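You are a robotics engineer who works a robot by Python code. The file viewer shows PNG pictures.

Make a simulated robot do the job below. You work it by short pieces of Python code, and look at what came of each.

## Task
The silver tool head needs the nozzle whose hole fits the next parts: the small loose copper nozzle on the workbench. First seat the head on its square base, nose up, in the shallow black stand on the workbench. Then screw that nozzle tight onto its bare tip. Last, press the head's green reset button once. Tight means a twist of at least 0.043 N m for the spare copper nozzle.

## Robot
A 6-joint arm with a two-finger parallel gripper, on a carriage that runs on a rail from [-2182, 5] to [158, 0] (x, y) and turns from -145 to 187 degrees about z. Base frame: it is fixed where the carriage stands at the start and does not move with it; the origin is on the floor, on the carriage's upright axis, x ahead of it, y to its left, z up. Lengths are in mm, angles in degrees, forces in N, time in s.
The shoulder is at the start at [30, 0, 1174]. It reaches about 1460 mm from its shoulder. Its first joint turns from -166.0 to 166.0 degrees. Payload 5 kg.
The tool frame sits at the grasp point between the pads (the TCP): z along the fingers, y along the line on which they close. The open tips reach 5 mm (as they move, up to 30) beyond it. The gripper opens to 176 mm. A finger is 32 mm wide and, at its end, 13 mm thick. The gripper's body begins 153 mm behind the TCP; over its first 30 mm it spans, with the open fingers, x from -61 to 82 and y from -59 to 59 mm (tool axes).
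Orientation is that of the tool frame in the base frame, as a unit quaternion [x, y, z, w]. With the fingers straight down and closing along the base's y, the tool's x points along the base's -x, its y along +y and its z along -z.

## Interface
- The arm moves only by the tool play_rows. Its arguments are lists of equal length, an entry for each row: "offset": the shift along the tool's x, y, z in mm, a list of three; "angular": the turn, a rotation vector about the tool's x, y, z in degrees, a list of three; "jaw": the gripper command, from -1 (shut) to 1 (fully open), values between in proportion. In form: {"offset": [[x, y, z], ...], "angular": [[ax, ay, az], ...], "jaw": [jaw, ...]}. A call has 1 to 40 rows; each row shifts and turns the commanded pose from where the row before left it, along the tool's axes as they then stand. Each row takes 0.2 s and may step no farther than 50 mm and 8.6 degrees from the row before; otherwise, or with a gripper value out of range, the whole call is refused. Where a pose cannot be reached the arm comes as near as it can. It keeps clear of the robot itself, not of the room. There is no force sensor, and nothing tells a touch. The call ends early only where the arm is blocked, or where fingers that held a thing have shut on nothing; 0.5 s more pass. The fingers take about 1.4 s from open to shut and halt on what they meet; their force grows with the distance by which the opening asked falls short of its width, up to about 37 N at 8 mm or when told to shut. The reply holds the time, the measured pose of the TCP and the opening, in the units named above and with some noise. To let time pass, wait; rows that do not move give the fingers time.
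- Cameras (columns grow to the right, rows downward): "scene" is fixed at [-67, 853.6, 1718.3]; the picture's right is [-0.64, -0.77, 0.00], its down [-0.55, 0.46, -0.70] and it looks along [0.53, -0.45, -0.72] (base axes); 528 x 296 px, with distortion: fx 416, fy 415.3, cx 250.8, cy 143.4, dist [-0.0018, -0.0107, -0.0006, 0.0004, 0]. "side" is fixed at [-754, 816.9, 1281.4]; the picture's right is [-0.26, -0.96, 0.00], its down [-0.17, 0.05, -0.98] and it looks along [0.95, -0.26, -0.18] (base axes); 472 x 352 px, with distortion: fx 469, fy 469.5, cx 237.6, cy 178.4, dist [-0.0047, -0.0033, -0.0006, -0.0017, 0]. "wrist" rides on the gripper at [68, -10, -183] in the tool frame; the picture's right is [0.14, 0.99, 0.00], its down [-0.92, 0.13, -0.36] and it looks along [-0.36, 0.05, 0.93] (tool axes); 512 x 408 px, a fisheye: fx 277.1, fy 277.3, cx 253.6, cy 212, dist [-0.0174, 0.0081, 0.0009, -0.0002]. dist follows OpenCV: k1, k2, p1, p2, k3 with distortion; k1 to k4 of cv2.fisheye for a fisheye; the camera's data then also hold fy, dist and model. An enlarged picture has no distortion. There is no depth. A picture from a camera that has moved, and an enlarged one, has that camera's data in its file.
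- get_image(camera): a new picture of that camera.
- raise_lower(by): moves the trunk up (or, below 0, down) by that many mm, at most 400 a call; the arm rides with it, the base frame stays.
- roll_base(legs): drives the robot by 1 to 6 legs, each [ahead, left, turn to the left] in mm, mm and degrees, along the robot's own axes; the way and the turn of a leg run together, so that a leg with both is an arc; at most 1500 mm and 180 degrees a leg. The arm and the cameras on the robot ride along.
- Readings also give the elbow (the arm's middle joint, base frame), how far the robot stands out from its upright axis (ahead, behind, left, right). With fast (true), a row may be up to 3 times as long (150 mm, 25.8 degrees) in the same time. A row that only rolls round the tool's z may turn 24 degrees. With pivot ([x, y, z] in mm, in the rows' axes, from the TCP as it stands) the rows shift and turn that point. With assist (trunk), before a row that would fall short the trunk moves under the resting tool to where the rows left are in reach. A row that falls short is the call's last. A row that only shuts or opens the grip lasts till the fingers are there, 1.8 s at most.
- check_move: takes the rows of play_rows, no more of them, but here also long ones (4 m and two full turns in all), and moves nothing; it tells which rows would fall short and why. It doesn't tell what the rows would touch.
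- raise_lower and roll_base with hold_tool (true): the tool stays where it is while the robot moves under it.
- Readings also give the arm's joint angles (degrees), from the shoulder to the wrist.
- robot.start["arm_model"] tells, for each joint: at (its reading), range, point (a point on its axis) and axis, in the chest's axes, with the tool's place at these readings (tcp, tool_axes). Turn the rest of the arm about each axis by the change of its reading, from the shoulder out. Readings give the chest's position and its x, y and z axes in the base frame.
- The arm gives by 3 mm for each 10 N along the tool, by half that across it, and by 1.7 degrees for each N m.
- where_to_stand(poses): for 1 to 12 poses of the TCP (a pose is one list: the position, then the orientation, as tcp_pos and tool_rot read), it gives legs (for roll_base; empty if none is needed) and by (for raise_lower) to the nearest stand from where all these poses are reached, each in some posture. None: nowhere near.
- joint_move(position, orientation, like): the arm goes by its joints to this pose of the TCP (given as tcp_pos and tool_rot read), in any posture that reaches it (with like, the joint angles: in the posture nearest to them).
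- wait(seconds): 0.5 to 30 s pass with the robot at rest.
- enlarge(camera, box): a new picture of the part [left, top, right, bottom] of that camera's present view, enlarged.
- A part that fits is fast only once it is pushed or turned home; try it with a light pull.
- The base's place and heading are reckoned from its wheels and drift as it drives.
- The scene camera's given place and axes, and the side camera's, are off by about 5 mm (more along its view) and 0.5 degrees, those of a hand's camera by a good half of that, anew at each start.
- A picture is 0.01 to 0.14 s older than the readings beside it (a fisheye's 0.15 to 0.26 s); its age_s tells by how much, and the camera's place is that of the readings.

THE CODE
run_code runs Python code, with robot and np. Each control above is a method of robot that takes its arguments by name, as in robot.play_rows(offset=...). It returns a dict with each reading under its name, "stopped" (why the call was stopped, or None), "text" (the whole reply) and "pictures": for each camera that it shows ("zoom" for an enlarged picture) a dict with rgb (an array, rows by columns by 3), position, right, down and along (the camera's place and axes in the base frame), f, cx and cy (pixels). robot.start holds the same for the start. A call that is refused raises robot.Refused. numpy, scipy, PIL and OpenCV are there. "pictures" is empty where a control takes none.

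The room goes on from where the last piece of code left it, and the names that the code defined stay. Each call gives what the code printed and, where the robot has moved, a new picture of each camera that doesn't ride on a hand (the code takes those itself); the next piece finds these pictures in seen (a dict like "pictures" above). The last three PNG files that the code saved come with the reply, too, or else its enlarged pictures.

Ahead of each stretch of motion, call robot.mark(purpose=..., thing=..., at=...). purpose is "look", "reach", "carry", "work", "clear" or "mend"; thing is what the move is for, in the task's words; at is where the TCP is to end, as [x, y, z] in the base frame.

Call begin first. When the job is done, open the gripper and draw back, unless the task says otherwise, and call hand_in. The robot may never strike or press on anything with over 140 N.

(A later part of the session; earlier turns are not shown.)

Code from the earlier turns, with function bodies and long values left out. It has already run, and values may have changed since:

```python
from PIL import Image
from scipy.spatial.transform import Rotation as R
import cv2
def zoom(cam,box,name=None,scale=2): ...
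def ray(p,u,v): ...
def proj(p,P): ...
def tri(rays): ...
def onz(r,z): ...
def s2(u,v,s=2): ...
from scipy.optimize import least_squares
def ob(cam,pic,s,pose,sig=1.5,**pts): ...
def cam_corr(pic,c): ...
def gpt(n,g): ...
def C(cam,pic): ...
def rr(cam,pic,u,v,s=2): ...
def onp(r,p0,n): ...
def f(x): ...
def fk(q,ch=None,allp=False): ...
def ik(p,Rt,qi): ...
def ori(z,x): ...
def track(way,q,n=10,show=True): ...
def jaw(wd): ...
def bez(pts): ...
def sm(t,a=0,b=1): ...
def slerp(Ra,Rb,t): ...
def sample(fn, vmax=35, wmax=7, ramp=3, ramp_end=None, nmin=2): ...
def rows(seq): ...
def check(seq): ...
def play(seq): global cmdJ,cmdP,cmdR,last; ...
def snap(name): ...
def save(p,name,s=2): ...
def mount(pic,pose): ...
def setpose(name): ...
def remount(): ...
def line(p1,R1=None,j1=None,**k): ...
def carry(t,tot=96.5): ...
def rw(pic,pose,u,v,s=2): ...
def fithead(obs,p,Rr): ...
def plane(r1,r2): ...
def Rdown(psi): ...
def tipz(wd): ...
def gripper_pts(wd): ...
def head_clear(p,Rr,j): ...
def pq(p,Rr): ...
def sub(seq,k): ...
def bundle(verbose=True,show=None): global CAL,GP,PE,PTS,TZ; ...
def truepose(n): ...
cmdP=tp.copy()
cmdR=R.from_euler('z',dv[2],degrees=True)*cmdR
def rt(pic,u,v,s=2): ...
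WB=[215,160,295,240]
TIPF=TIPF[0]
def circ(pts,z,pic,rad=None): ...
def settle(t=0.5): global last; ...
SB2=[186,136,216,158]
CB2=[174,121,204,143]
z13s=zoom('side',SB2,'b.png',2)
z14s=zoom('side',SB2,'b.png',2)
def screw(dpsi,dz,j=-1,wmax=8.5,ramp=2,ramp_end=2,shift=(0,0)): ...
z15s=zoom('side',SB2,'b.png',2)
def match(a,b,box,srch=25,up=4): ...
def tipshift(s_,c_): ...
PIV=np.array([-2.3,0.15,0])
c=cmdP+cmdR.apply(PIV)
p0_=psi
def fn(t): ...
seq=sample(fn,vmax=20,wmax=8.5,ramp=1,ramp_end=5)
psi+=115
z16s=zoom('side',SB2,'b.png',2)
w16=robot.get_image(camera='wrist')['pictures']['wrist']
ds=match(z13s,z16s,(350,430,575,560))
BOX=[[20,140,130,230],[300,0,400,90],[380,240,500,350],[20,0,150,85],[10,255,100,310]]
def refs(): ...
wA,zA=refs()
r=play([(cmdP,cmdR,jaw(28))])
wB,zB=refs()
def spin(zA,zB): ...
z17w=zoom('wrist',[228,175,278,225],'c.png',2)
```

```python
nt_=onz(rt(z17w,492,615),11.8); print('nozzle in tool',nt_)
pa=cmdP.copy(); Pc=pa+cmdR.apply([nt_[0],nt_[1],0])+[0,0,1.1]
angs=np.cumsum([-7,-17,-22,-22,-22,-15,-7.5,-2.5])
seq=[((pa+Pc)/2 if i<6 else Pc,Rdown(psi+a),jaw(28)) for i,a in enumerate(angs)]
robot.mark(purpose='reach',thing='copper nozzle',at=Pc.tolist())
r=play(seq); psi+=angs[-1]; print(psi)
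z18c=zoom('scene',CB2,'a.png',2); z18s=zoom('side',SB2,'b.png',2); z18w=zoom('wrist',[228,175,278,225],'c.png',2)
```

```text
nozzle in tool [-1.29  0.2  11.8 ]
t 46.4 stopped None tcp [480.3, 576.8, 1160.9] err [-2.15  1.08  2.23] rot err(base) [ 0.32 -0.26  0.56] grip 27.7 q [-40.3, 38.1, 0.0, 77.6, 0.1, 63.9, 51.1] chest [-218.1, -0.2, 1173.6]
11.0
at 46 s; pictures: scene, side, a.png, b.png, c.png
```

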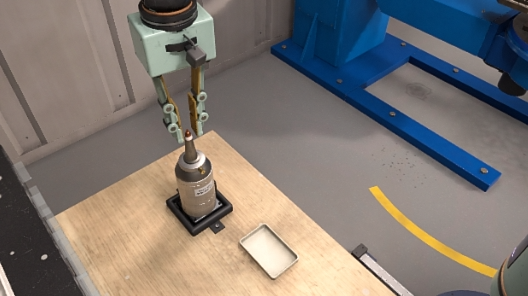

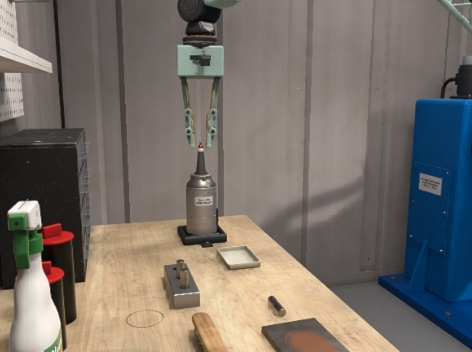

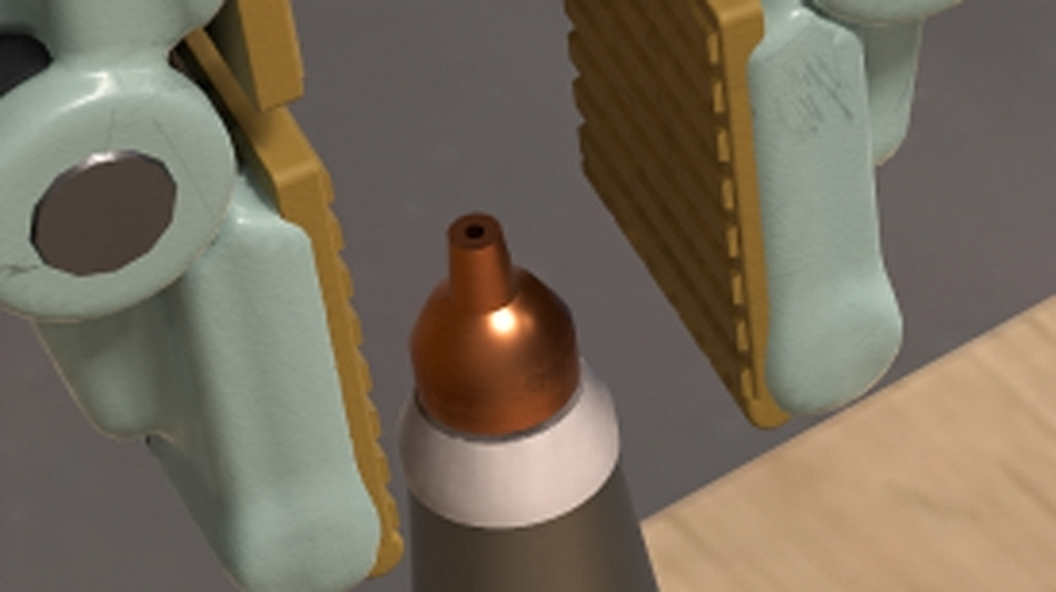

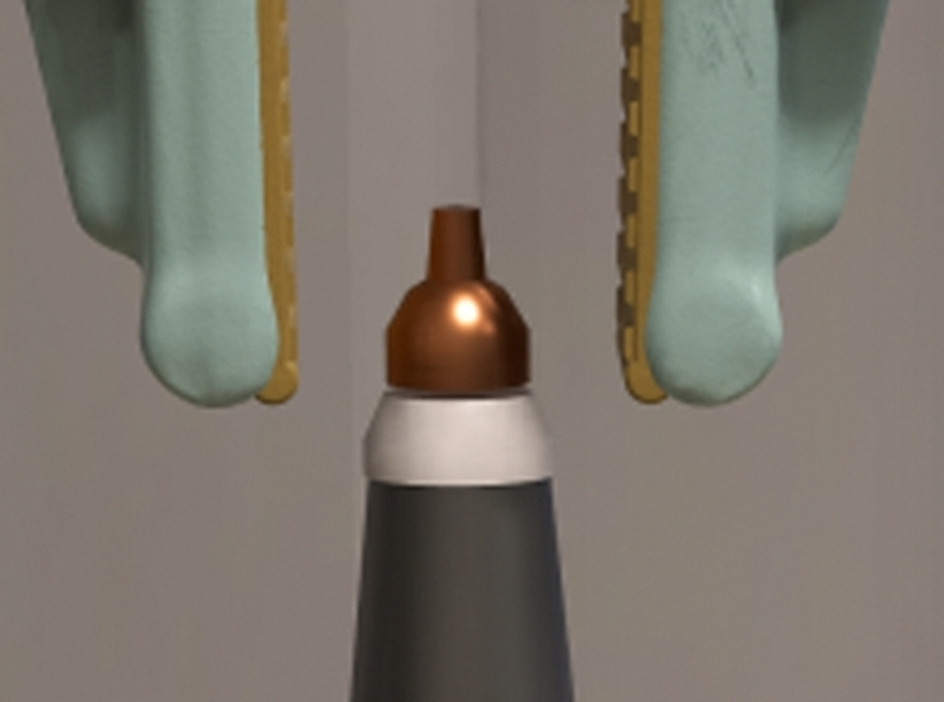

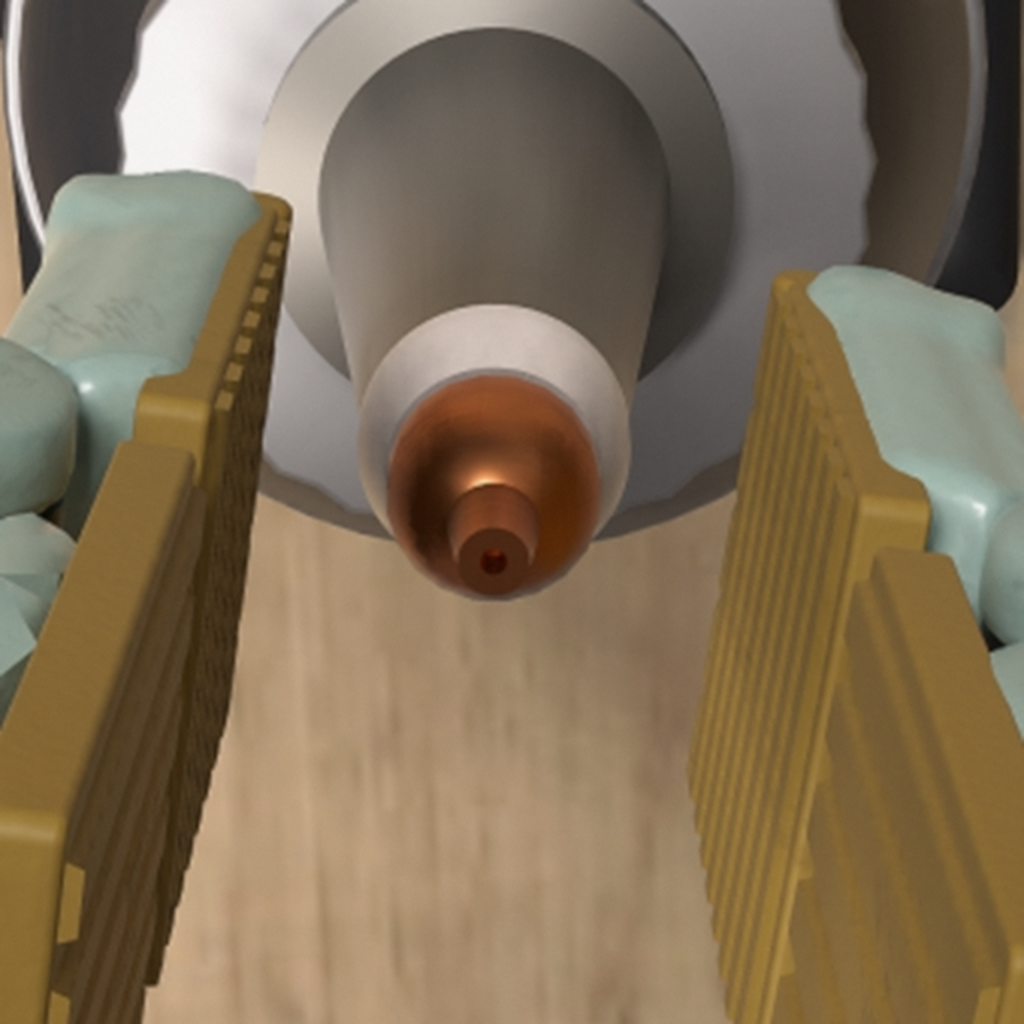

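```python
def edges(p,cx):
    im=p['rgb'].astype(float); c=int(round(cx/2))
    red=(im[:,c-8:c+9,0]-im[:,c-8:c+9,2]).mean(1); bl=im[:,c-8:c+9,2].mean(1); bl2=im[:,c-14:c+15,2].mean(1)
    def cen(sig,lo,hi,sg):
        d=sg*np.diff(sig)[lo:hi]; k=np.argmax(d); w=np.clip(d[max(k-2,0):k+3],0,None); return 2*(lo+0.5+(np.arange(max(k-2,0),max(k-2,0)+len(w))*w).sum()/w.sum())
    top=cen(bl,40,120,-1); cer=cen(bl2,230,255,-1)
    return top,cer,(cer-top)/11.66
for nm,p,cx in (('13',z13s,471),('14',z14s,456),('15',z15s,454),('18',z18s,456)): print(nm,edges(p,cx))
T=[Image.fromarray(p['rgb'][165:215,180:280]).resize((1200,600),Image.BICUBIC) for p in (z15s,z18s)]
im=Image.new('RGB',(1200,1200)); im.paste(T[0],(0,0)); im.paste(T[1],(0,600)); im.save('a.png')
print(tri([rr('scene',z18c,474,232),rr('side',z18s,456,208)])[0]-TIPF); tipshift(z18s,z18c)
print('nozzle in tool',onz(rt(z18w,492,561),13.2))
```

```text
13 (np.float64(111.44506258692628), np.float64(484.94262800740285), np.float64(32.03238125390022))
14 (np.float64(177.6132361870067), np.float64(484.34443563309543), np.float64(26.306277825565072))
15 (np.float64(198.64449676280162), np.float64(479.64045656309446), np.float64(24.09913891940762))
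18 (np.float64(205.37267904509284), np.float64(484.31846473029043), np.float64(23.923309235437188))
[ 0.68  0.28 15.83]
[-4.  -0.5] 0.95 [-7.5 -3.5] 0.96 [ 0.71  0.21 -0.03] [0.09, 0.09]
nozzle in tool [ 1.31 -0.19 13.2 ]
at 46 s; pictures: a.png
```

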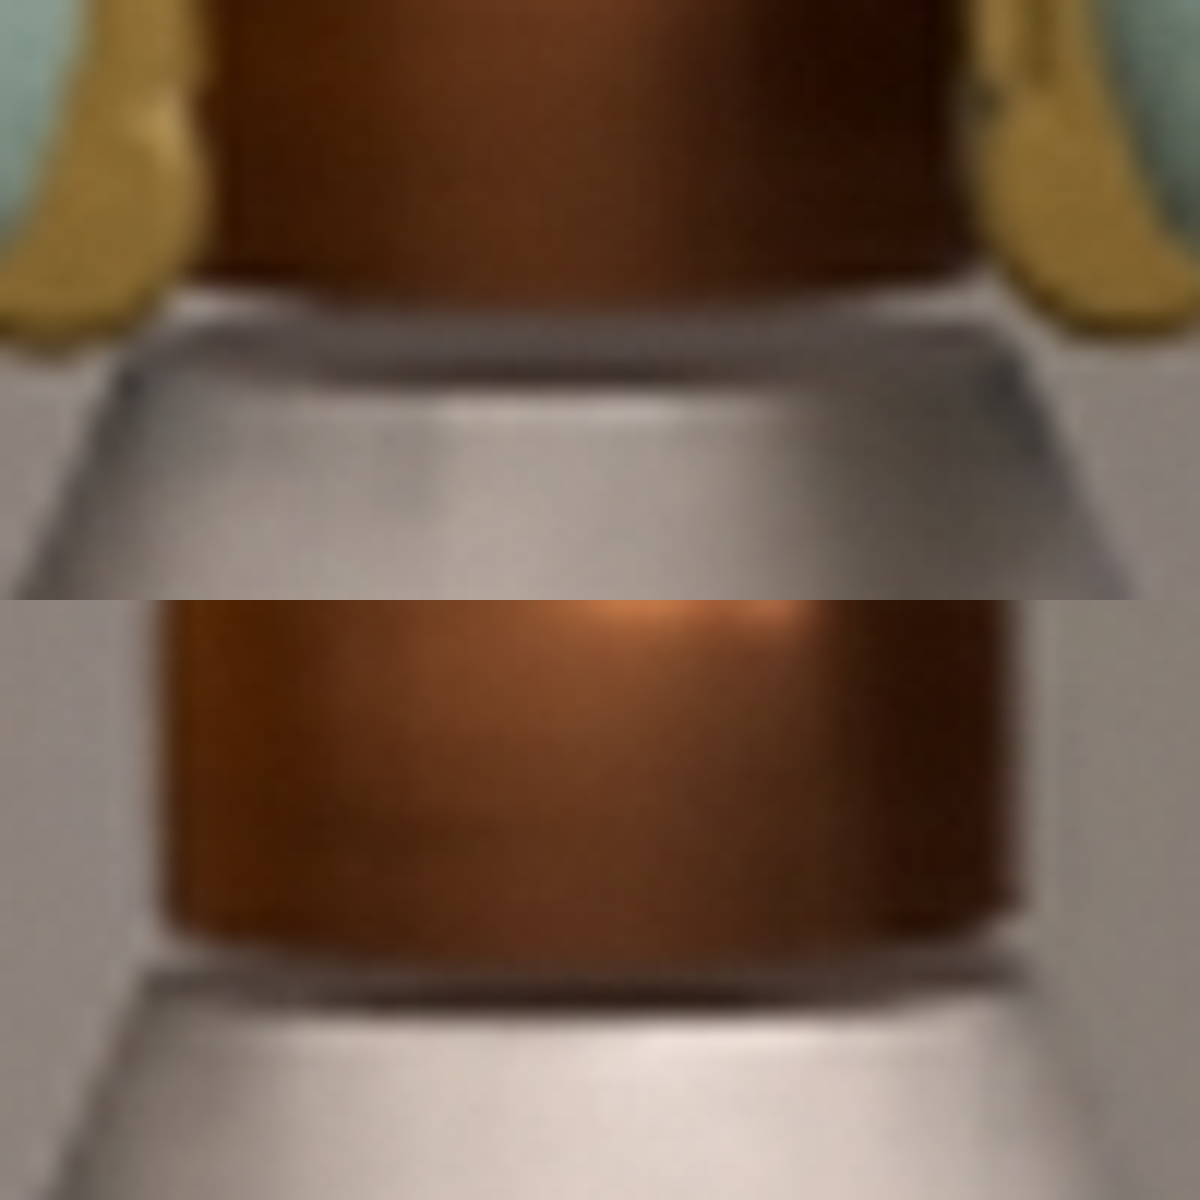

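```python
PIV=np.array([-1.1,0.2,0]); cc=np.array([482.55,575.65,cmdP[2]-0.7])
pa=cmdP.copy(); Pc=cc-Rdown(-205).apply(PIV)
st=np.array([-8,-18,-23,-23,-23,-23,-23,-23,-23,-18,-8,-3]); angs=np.cumsum(st); print(angs[-1],Pc)
seq=[((pa+(Pc-pa)*0.45) if i<10 else Pc,Rdown(psi+a),jaw(28)) for i,a in enumerate(angs)]
robot.mark(purpose='reach',thing='copper nozzle',at=Pc.tolist())
r=play(seq); psi+=angs[-1]; print(psi)
z19c=zoom('scene',CB2,'a.png',2); z19s=zoom('side',SB2,'b.png',2); z19w=zoom('wrist',[228,175,278,225],'c.png',2)
```

```text
-216 [ 483.46  576.3  1157.97]
t 49.7 stopped None tcp [480.7, 576.8, 1160.6] err [-2.76  0.5   2.63] rot err(base) [0.22 0.05 0.43] grip 27.7 q [-40.3, 38.5, 0.0, 77.0, 0.1, 64.5, -164.7] chest [-218.1, -0.2, 1173.6]
-205.0
at 50 s; pictures: scene, side, a.png, b.png, c.png
```

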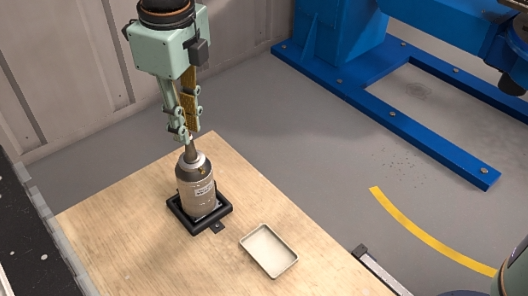

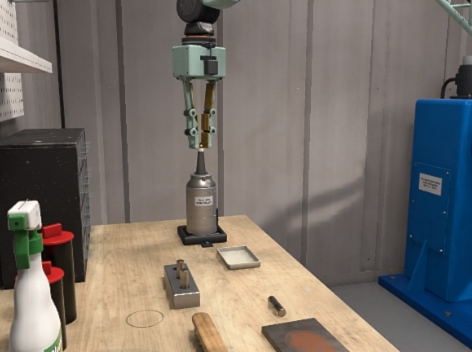

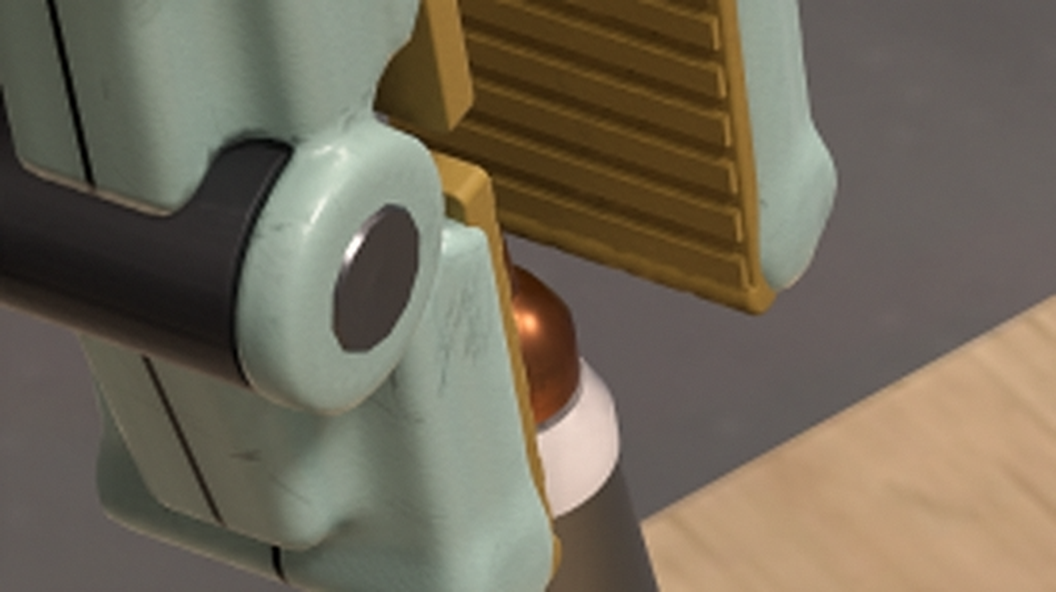

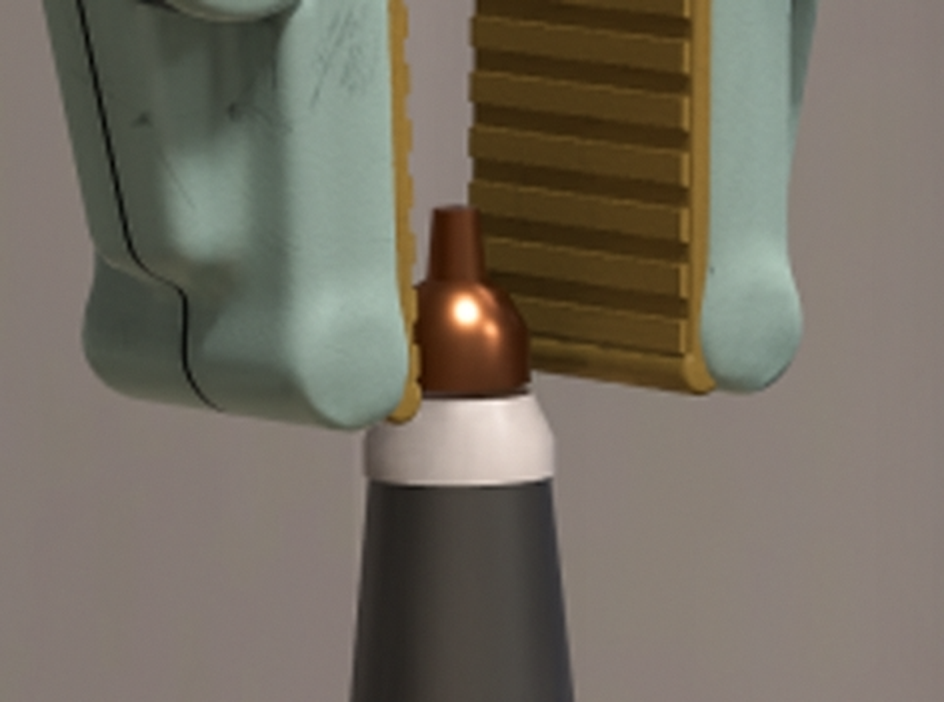

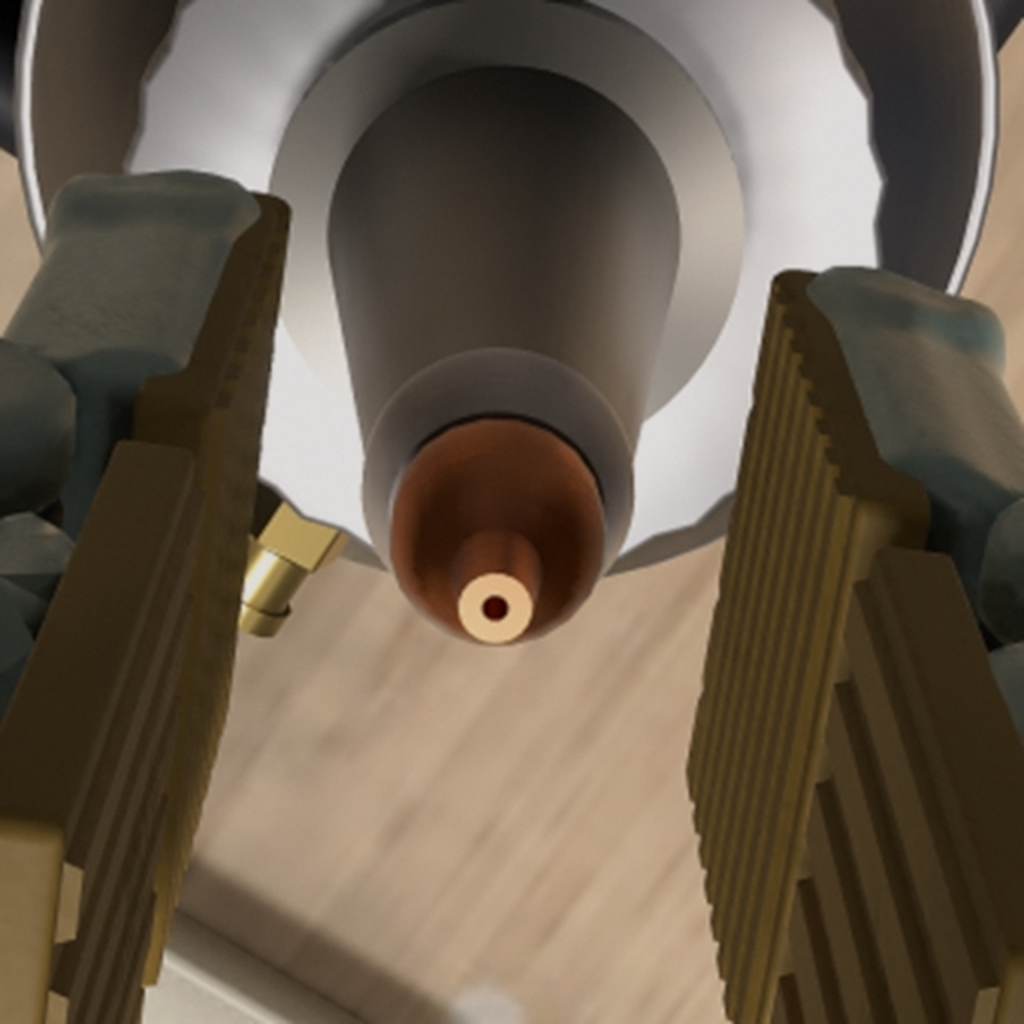

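```python
print('nozzle in tool',onz(rt(z19w,495,607),12.8))
PIV=np.array([-1.8,0.2,0])
seq=[(cmdP.copy(),cmdR,-1)]+screw(216,0.7,shift=(0,0.2))
robot.mark(purpose='work',thing='copper nozzle',at=seq[-1][0].tolist())
r=play(seq); psi+=216
z20c=zoom('scene',CB2,'a.png',2); z20s=zoom('side',SB2,'b.png',2); z20w=zoom('wrist',[228,175,278,225],'c.png',2)
print(edges(z19s,456),edges(z20s,456)); tipshift(z20s,z20c)
```

```text
nozzle in tool [-1.17  0.34 12.8 ]
t 56.3 stopped None tcp [478.5, 576.2, 1159.5] err [-1.61  0.5   2.23] rot err(base) [-0.26 -0.32 -0.36] grip 12.3 q [-40.6, 38.2, 0.0, 77.6, -0.5, 64.1, 52.6] chest [-218.1, -0.3, 1173.6]
(np.float64(205.3535031847134), np.float64(484.303389363461), np.float64(23.923660907268236)) (np.float64(213.10253699788584), np.float64(484.2461038961039), np.float64(23.254165257137057))
[-7.5 -0.5] 0.92 [-10.5  -1. ] 0.83 [ 0.61  0.54 -0.01] [0.09, 0.09]
at 56 s; pictures: scene, side, a.png, b.png, c.png
```

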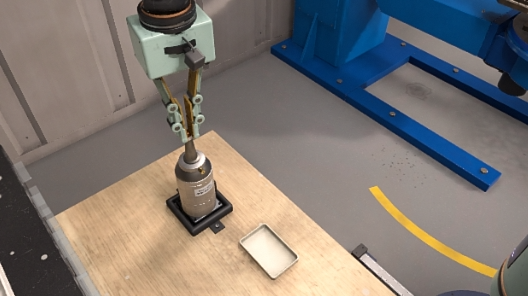

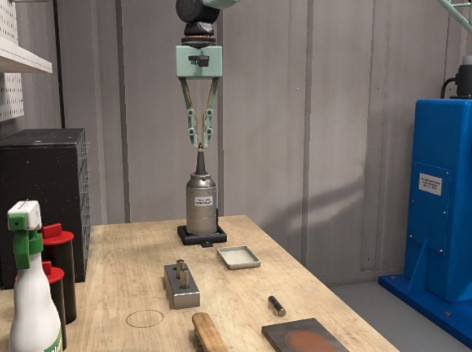

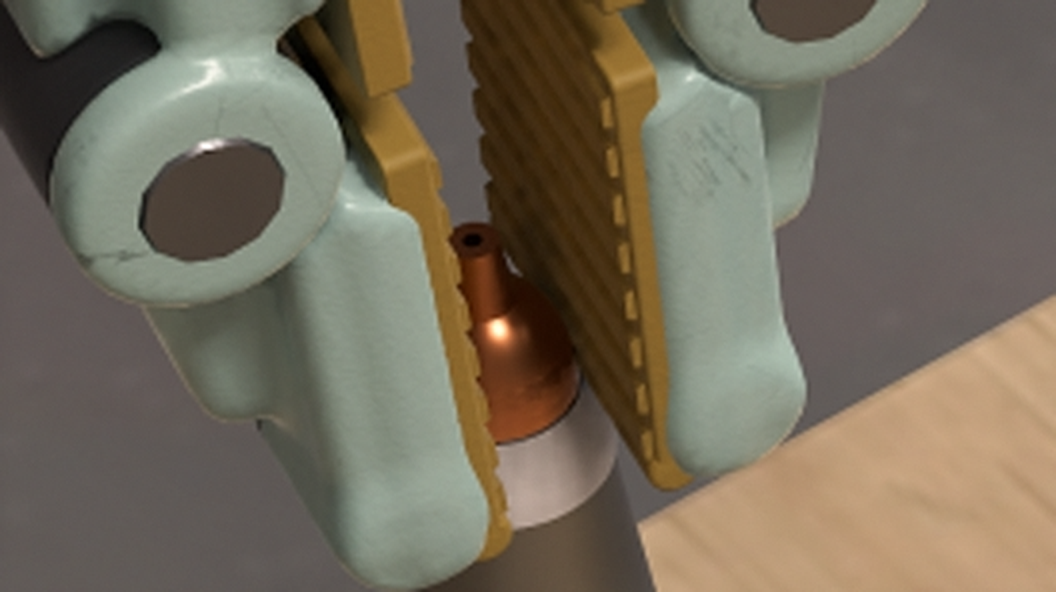

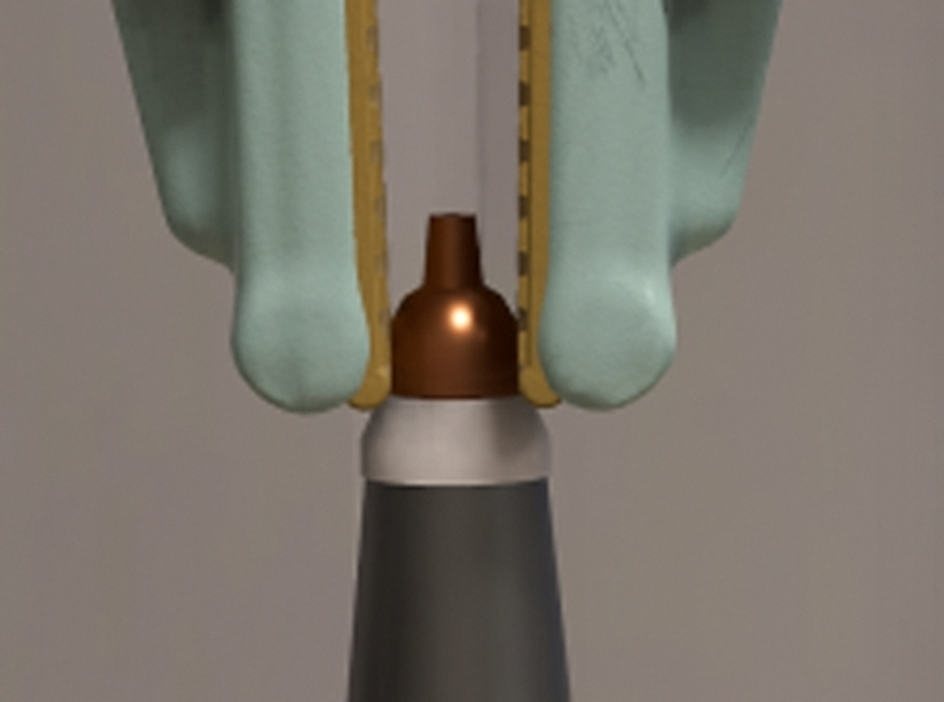

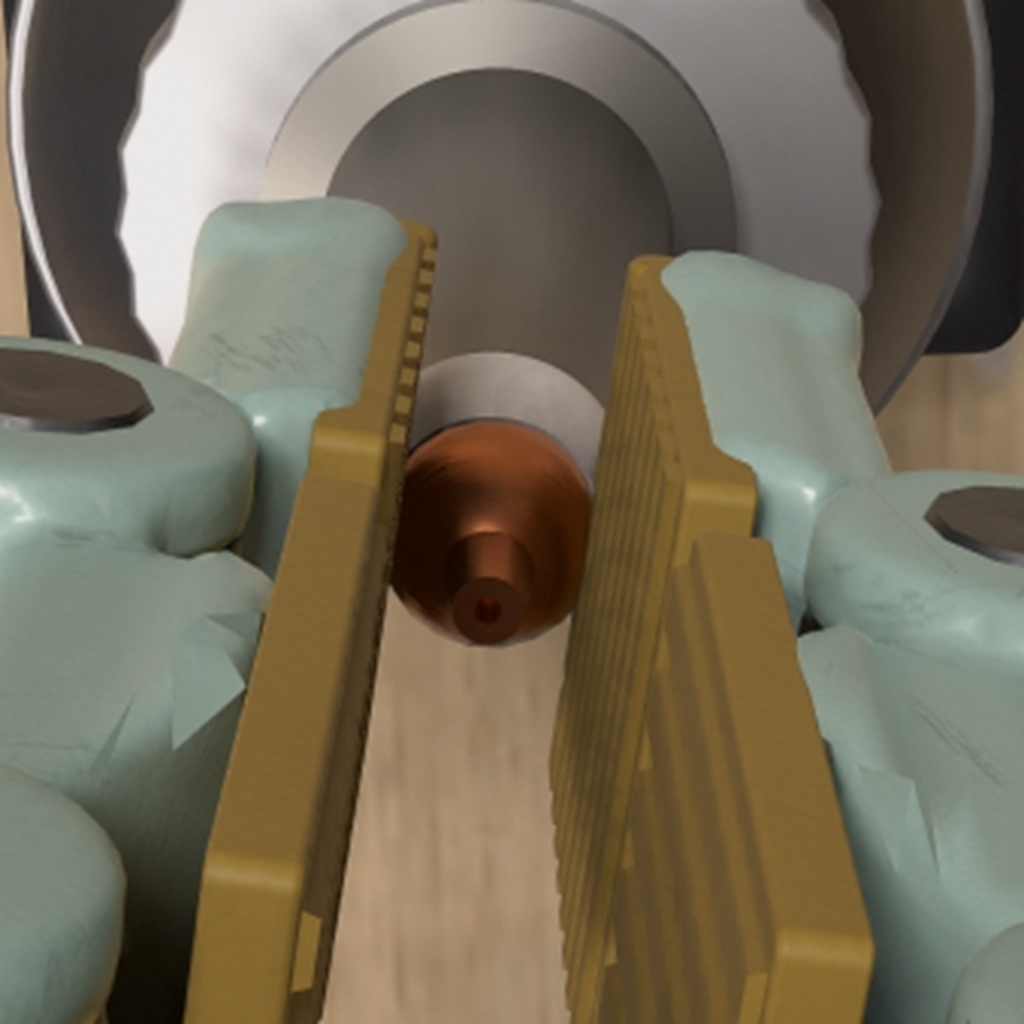

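```python
z20h=zoom('scene',[165,145,240,240]); z20n=zoom('wrist',[240,190,264,214])
seq=screw(112,0.1,ramp=1,ramp_end=4)
robot.mark(purpose='work',thing='copper nozzle',at=seq[-1][0].tolist())
r=play(seq+[seq[-1]]); psi+=112
wA,zA=refs()
z21h=zoom('scene',[165,145,240,240]); z21s=zoom('side',SB2,'b.png',2); z21w=zoom('wrist',[228,175,278,225],'c.png',2); z21n=zoom('wrist',[240,190,264,214])
im=Image.new('RGB',(1056,1184)); 
for i,p in enumerate((z20h,z21h)): im.paste(Image.fromarray(p['rgb']).resize((1056,592),Image.LANCZOS),(0,592*i))
im.save('a.png')
```

```text
t 60.2 stopped None tcp [480.8, 578.3, 1160.6] err [-1.93  1.13  3.43] rot err(base) [ 0.16 -0.05  0.49] grip 12.3 q [-40.4, 38.5, 0.0, 77.0, 0.1, 64.5, 163.3] chest [-218.0, -0.1, 1173.6]
at 60 s; pictures: scene, side, b.png, c.png, a.png
```

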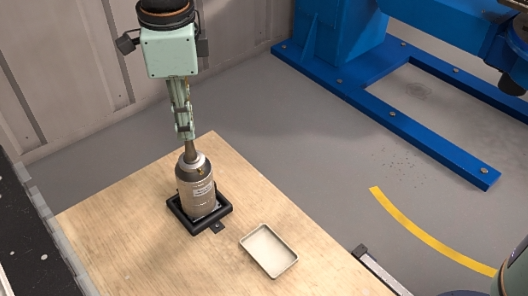

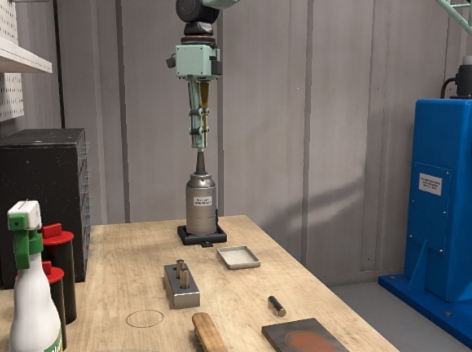

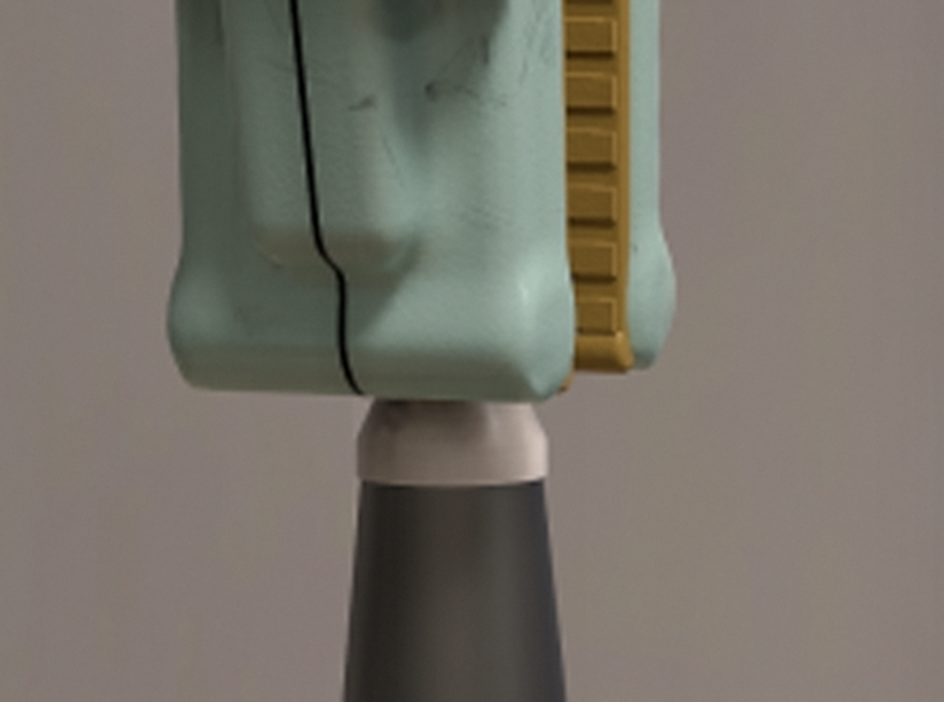

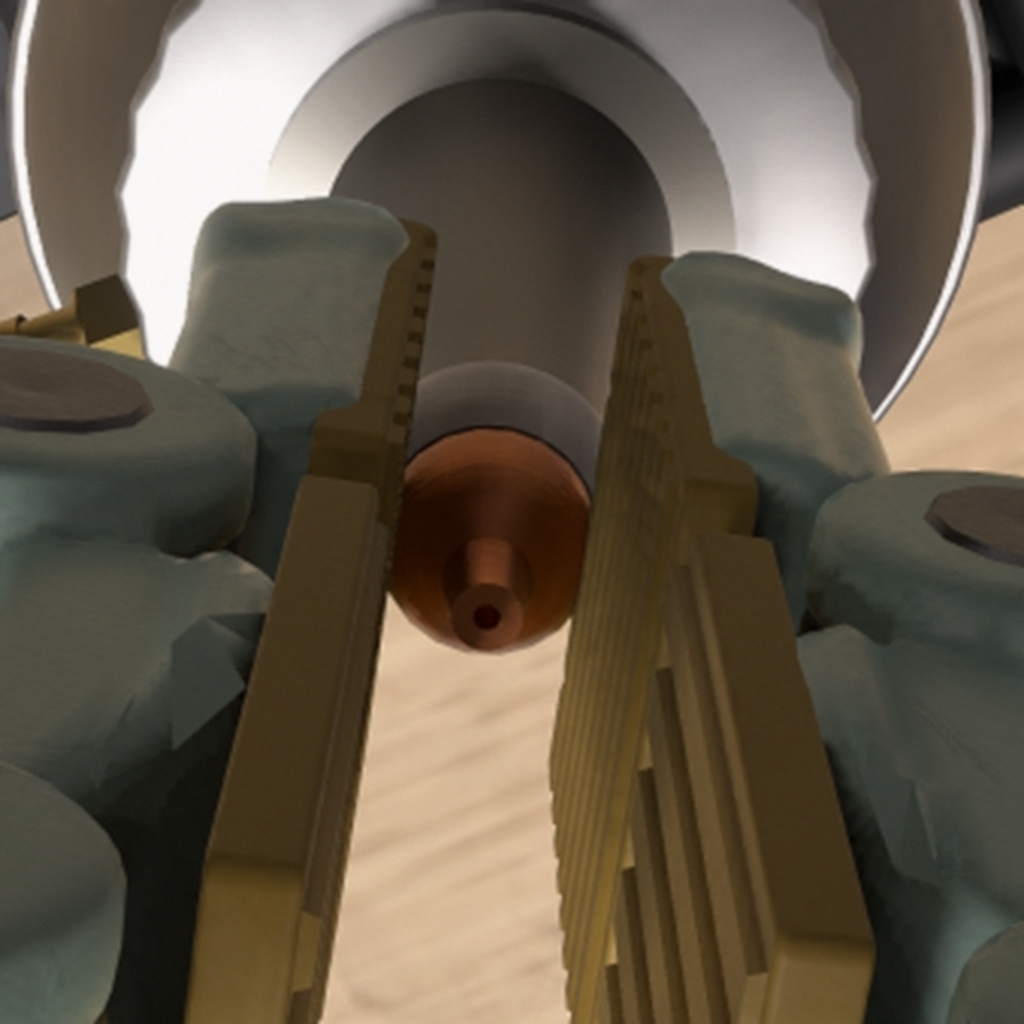

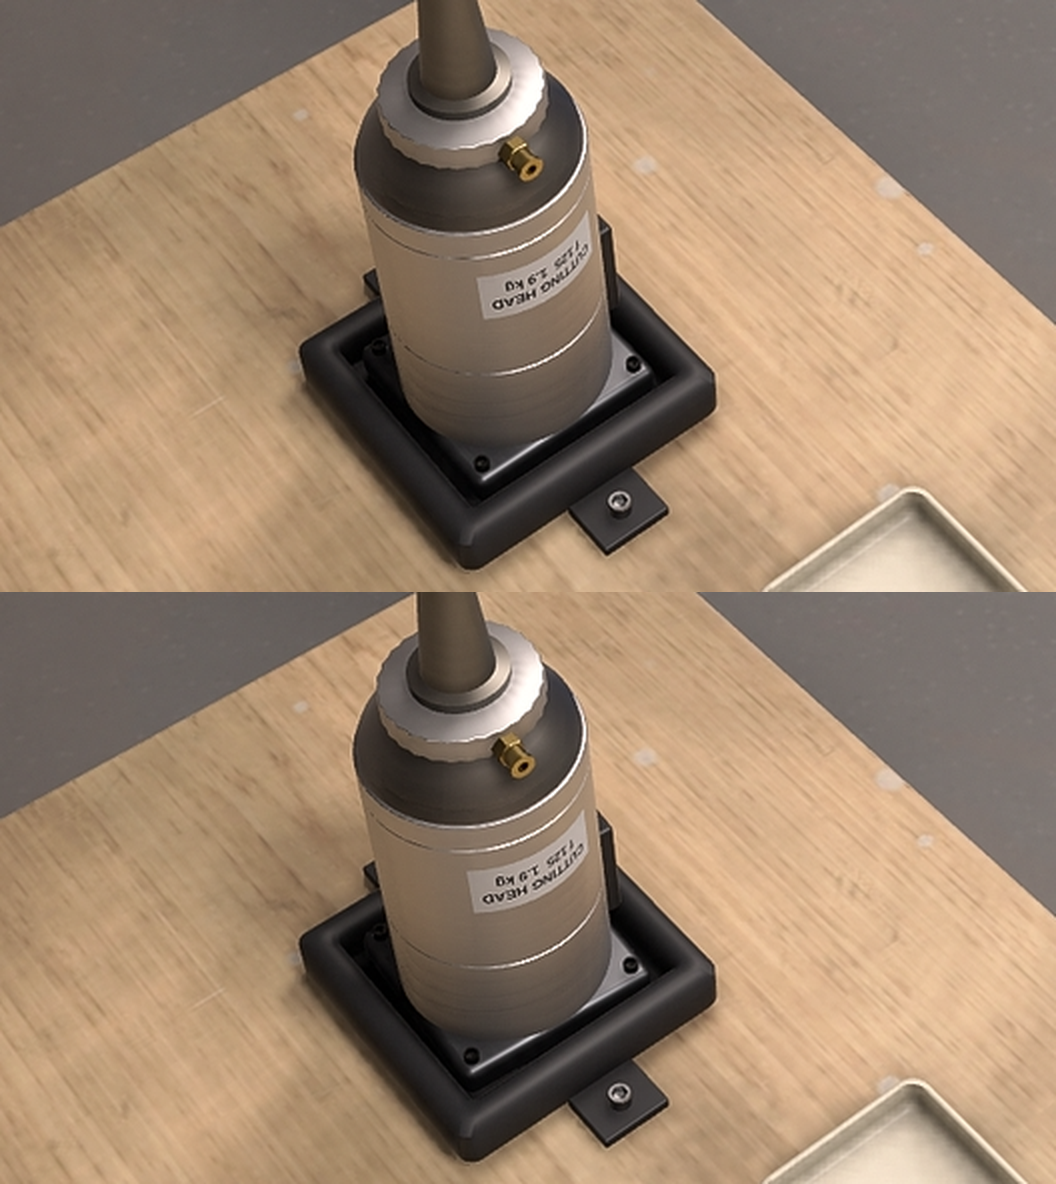

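```python
robot.mark(purpose='clear',thing='copper nozzle',at=cmdP.tolist())
r=play([(cmdP,cmdR,jaw(30))])
wB,zB=refs(); spin(zA,zB)
z22s=zoom('side',[140,140,270,255],'a.png',3)
z22c=zoom('scene',[130,110,260,240],'b.png',3)
z22w=zoom('wrist',[195,95,310,210],'c.png',2)
```

```text
t 61.6 stopped None tcp [480.4, 578.1, 1160.4] err [-2.33  0.93  3.23] rot err(base) [0.1  0.05 0.07] grip 29.6 q [-40.4, 38.5, 0.0, 76.9, 0.1, 64.6, 163.8] chest [-218.1, -0.1, 1173.6]
flow [5.03 4.34]
flow [-4.46 -3.16]
flow [ 4.26 -2.53]
flow [1.23 5.49]
flow [5.94 2.48]
tool turned by (deg, tool axes) [0.081, -0.022, 0.458]
at 62 s; pictures: scene, side, a.png, b.png, c.png
```

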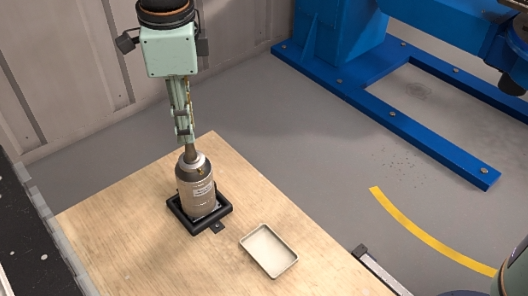

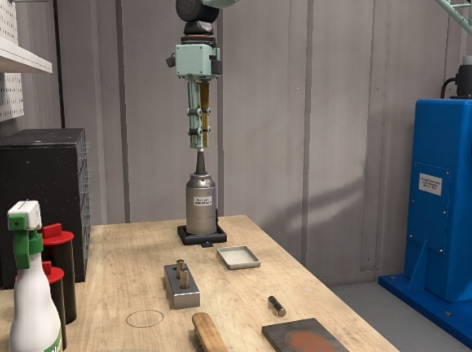

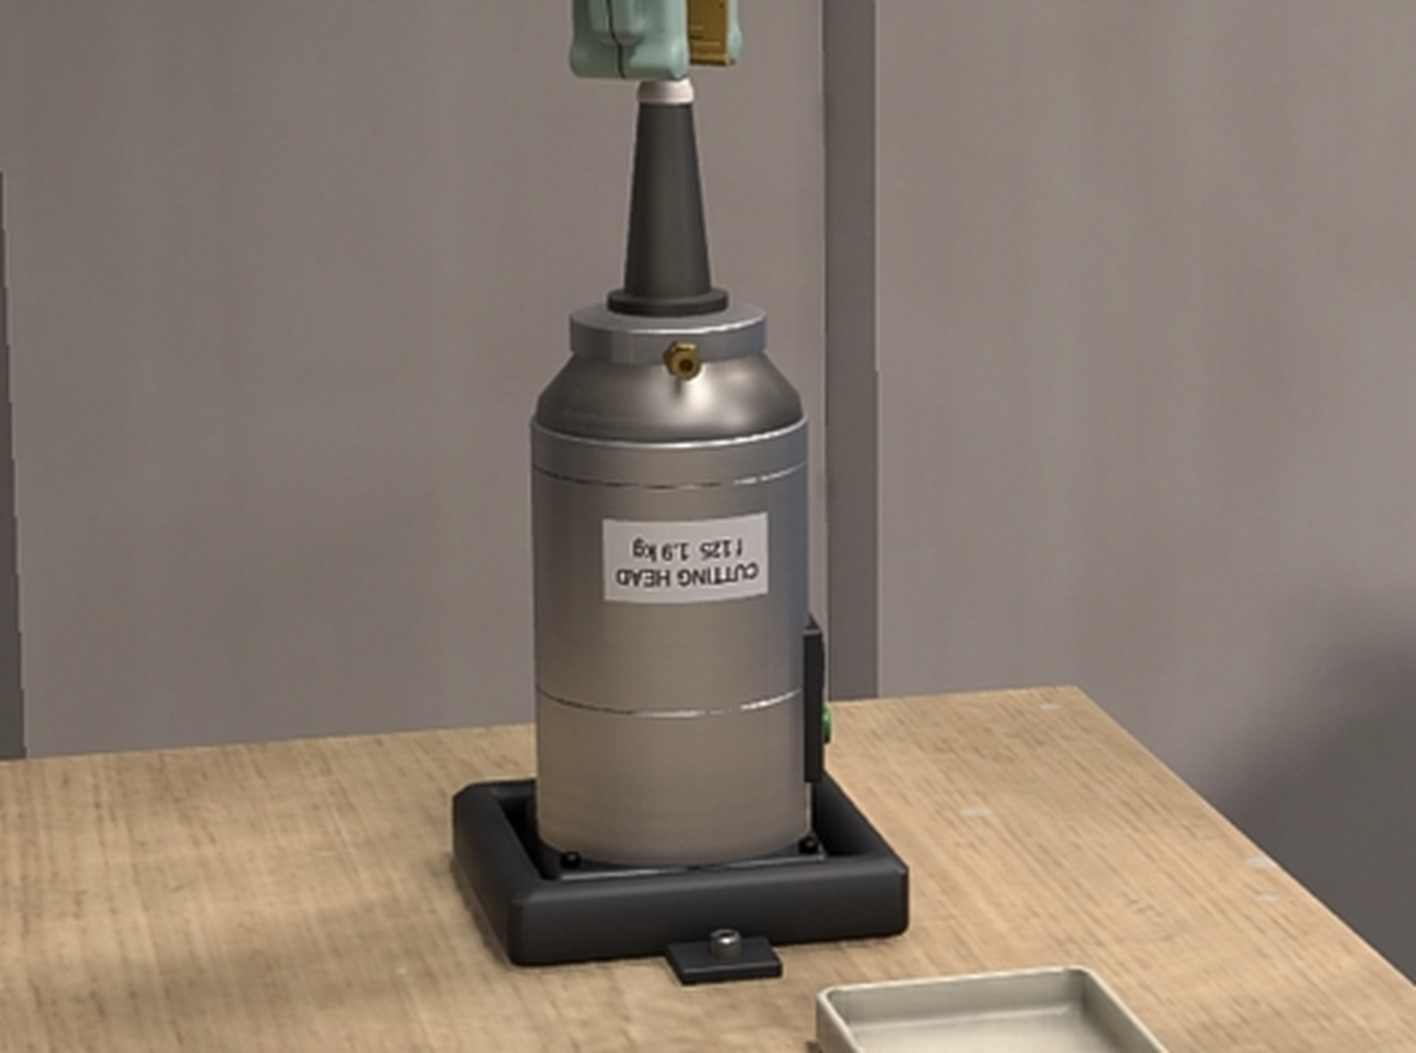

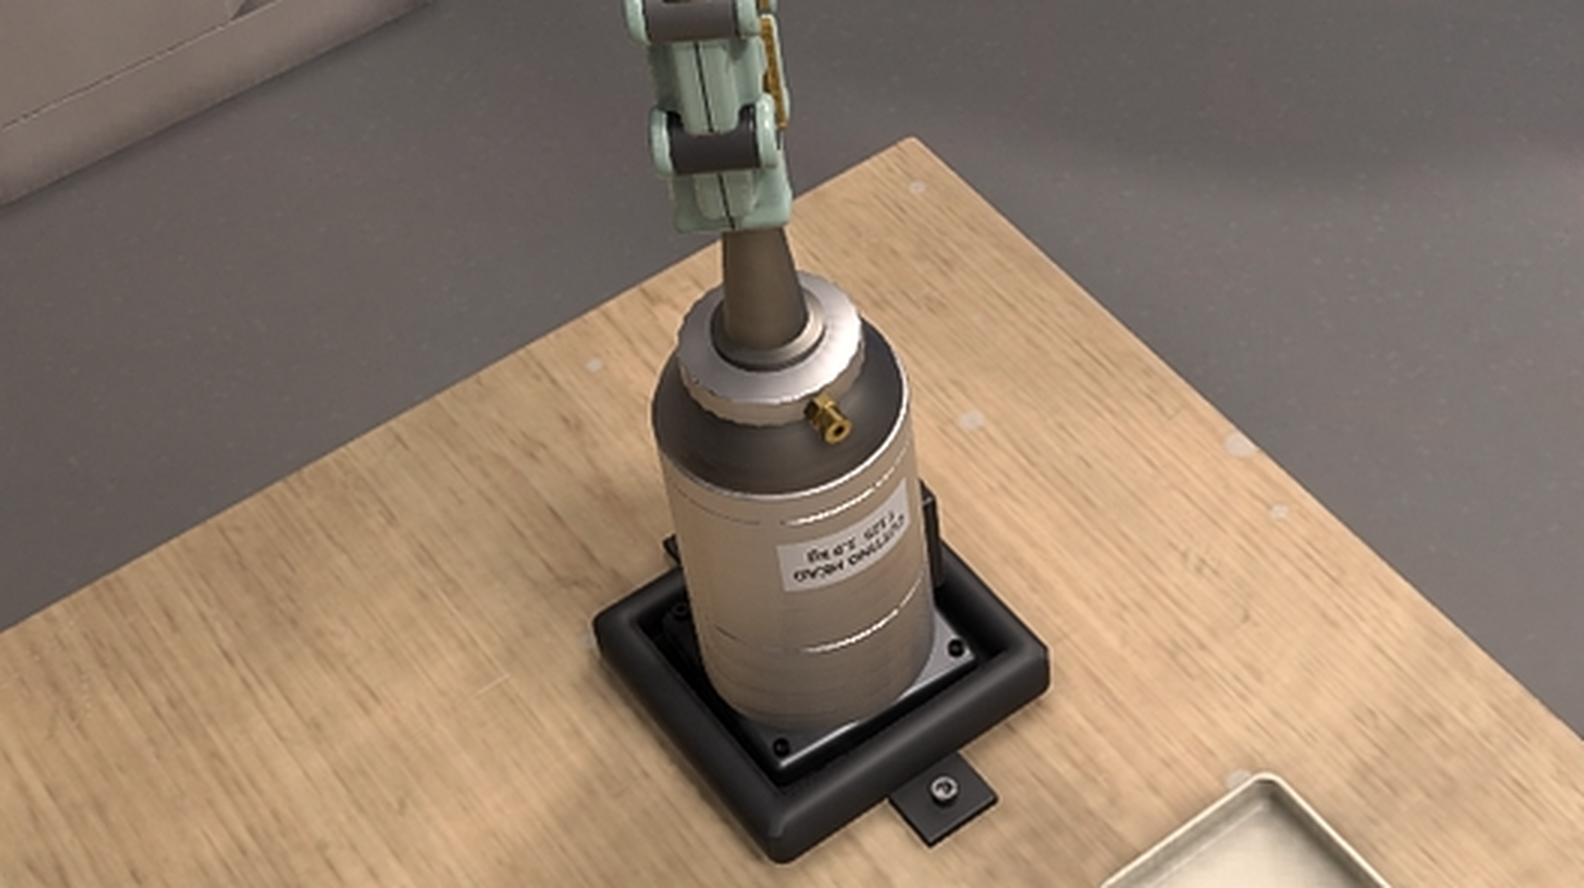

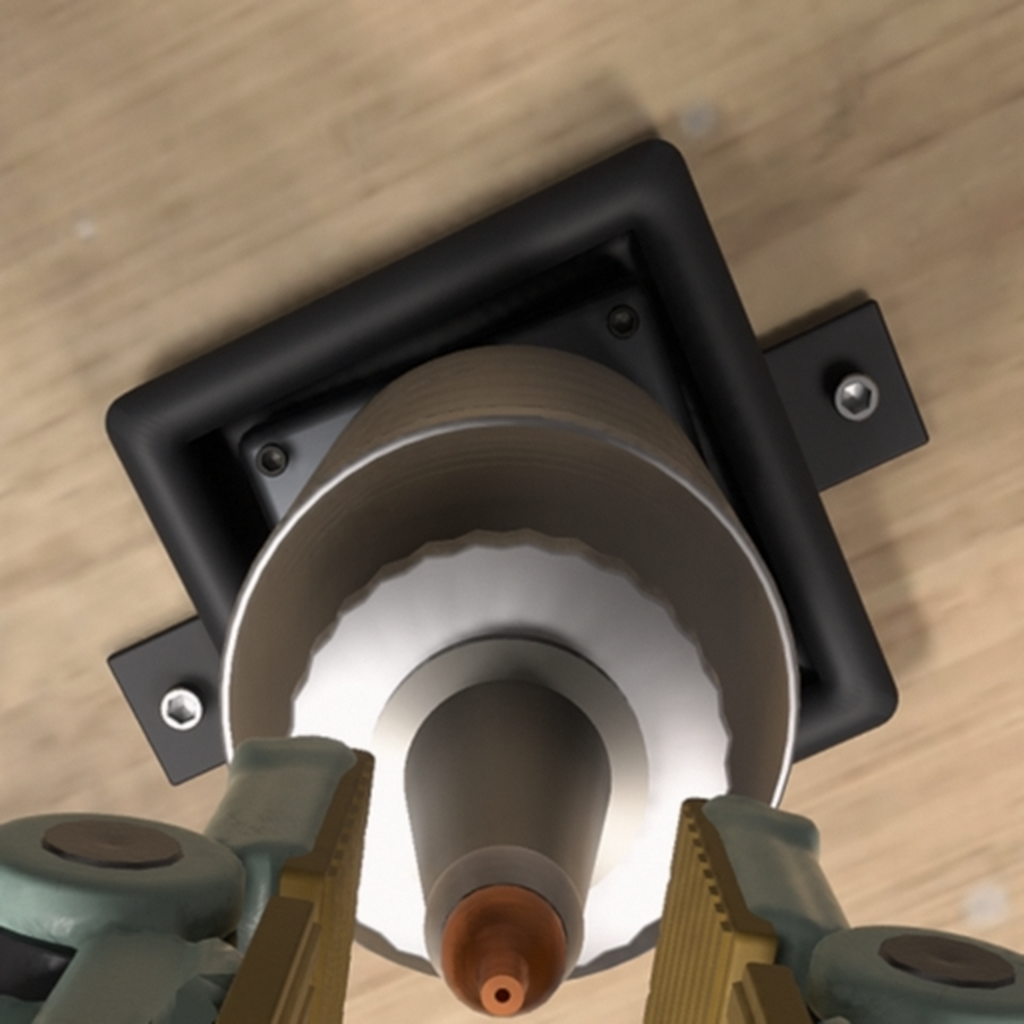

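```python
obs=[('brass0',rr('scene',z22c,837,430,3),.5),('hs2',rr('scene',z22c,955,647,3),.6),('hs3',rr('scene',z22c,781,745,3),.6),
     ('tip',rr('side',z22s,664,76,3),.5),('brass0',rr('side',z22s,685,366,3),.5),('hs2',rr('side',z22s,809,840,3),.6),('hs3',rr('side',z22s,570,854,3),.6)]
hp,hr=fithead(obs,np.array([480,577,888.]),R.identity()); print(hp,hr.as_euler('xyz',degrees=True))
a=[onz(rt(z22w,*uv),z) for uv,z in (((181,709),268),((857,397),268),((272,460),253),((623,321),253))]
yaw=-np.degrees(np.arctan2(*(a[3]-a[2])[[1,0]])-np.arctan2(*(a[1]-a[0])[[1,0]])); print('yaw by wrist',yaw)
yaw=(yaw+hr.as_euler('xyz',degrees=True)[2])/2
Rh=R.from_euler('z',yaw,degrees=True); HEAD_P=np.array([480.1,577.4,887.8])
BTN=HEAD_P+Rh.apply([0.2,-46.9,42.8]); nin=Rh.apply([0,1,0]); print(BTN,nin)
Rb=ori(nin-[0,0,1],nin+[0,0,1]); COR=np.array([15.7,0,25.3])
OFF=np.array([-1.8,0.8,0.0])   # true minus commanded
Ppre=BTN-12*nin-Rb.apply(COR)-OFF
pa,Ra=cmdP.copy(),cmdR
P1=pa+Ra.apply([-14,0,-22])
pb=bez([P1,P1+[-18,-30,18],[472,430,1150],Ppre-45*nin+[0,0,45],Ppre])
seq=[(pa+Ra.apply([-1,0,-6]),Ra,jaw(30)),(pa+Ra.apply([-5,0,-15]),Ra,jaw(30)),(P1,Ra,jaw(30))]+sample(lambda t:(pb(t),slerp(Ra,Rb,sm(t,0.05,0.8)),jaw(30*(1-sm(t,0.2,0.5)))),vmax=28,wmax=7,ramp=1,ramp_end=5)
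check(seq)
for s_ in seq: print(s_[0],np.round(head_clear(*s_)),round((s_[2]+1)*88))
```

```text
res [0.36 1.58 1.26 0.37 0.72 0.56 1.38]
[480.57 577.72 887.83] [ 0.   -0.07 -3.75]
yaw by wrist -3.719373543459673
[477.24 530.59 930.6 ] [0.07 1.   0.  ]
19 rows; q min [-40.72  28.28   0.    76.73   0.    32.97  28.99] max [-19.43  45.2    0.   115.92  93.52  65.46 163.73] maxstep [ 2.71  3.12  0.    6.82 15.04  7.88 20.22]
every row is in reach
[ 482.18  576.33 1163.17] [   7. 1134.] 30
[ 480.01  572.98 1172.17] [  15. 1143.] 30
[ 475.1   565.43 1179.17] [  21. 1150.] 30
[ 470.65  553.86 1182.3 ] [  24. 1153.] 30
[ 467.24  529.6  1176.86] [  29. 1146.] 30
[ 466.72  511.97 1165.85] [  37. 1134.] 25
[ 467.02  498.   1152.45] [  47. 1120.] 16
[ 467.68  486.29 1136.82] [  55. 1105.] 7
[ 468.58  476.37 1118.72] [  62. 1087.] 1
[ 469.65  468.17 1097.46] [  67. 1066.] 0
[ 470.85  462.14 1072.63] [  58. 1042.] 0
[ 471.99  459.25 1046.98] [  47. 1016.] 0
[ 473.04  459.43 1021.16] [ 47. 991.] 0
[474.   462.75 995.55] [ 44. 965.] 0
[474.76 468.15 974.72] [ 37. 945.] 0
[475.36 474.52 958.72] [ 25. 929.] 0
[475.83 480.83 947.46] [ 19. 917.] 0
[476.18 485.97 940.56] [ 13. 910.] 0
[476.37 488.88 937.39] [ 10. 907.] 0
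at 62 s; pictures: scene, side
```

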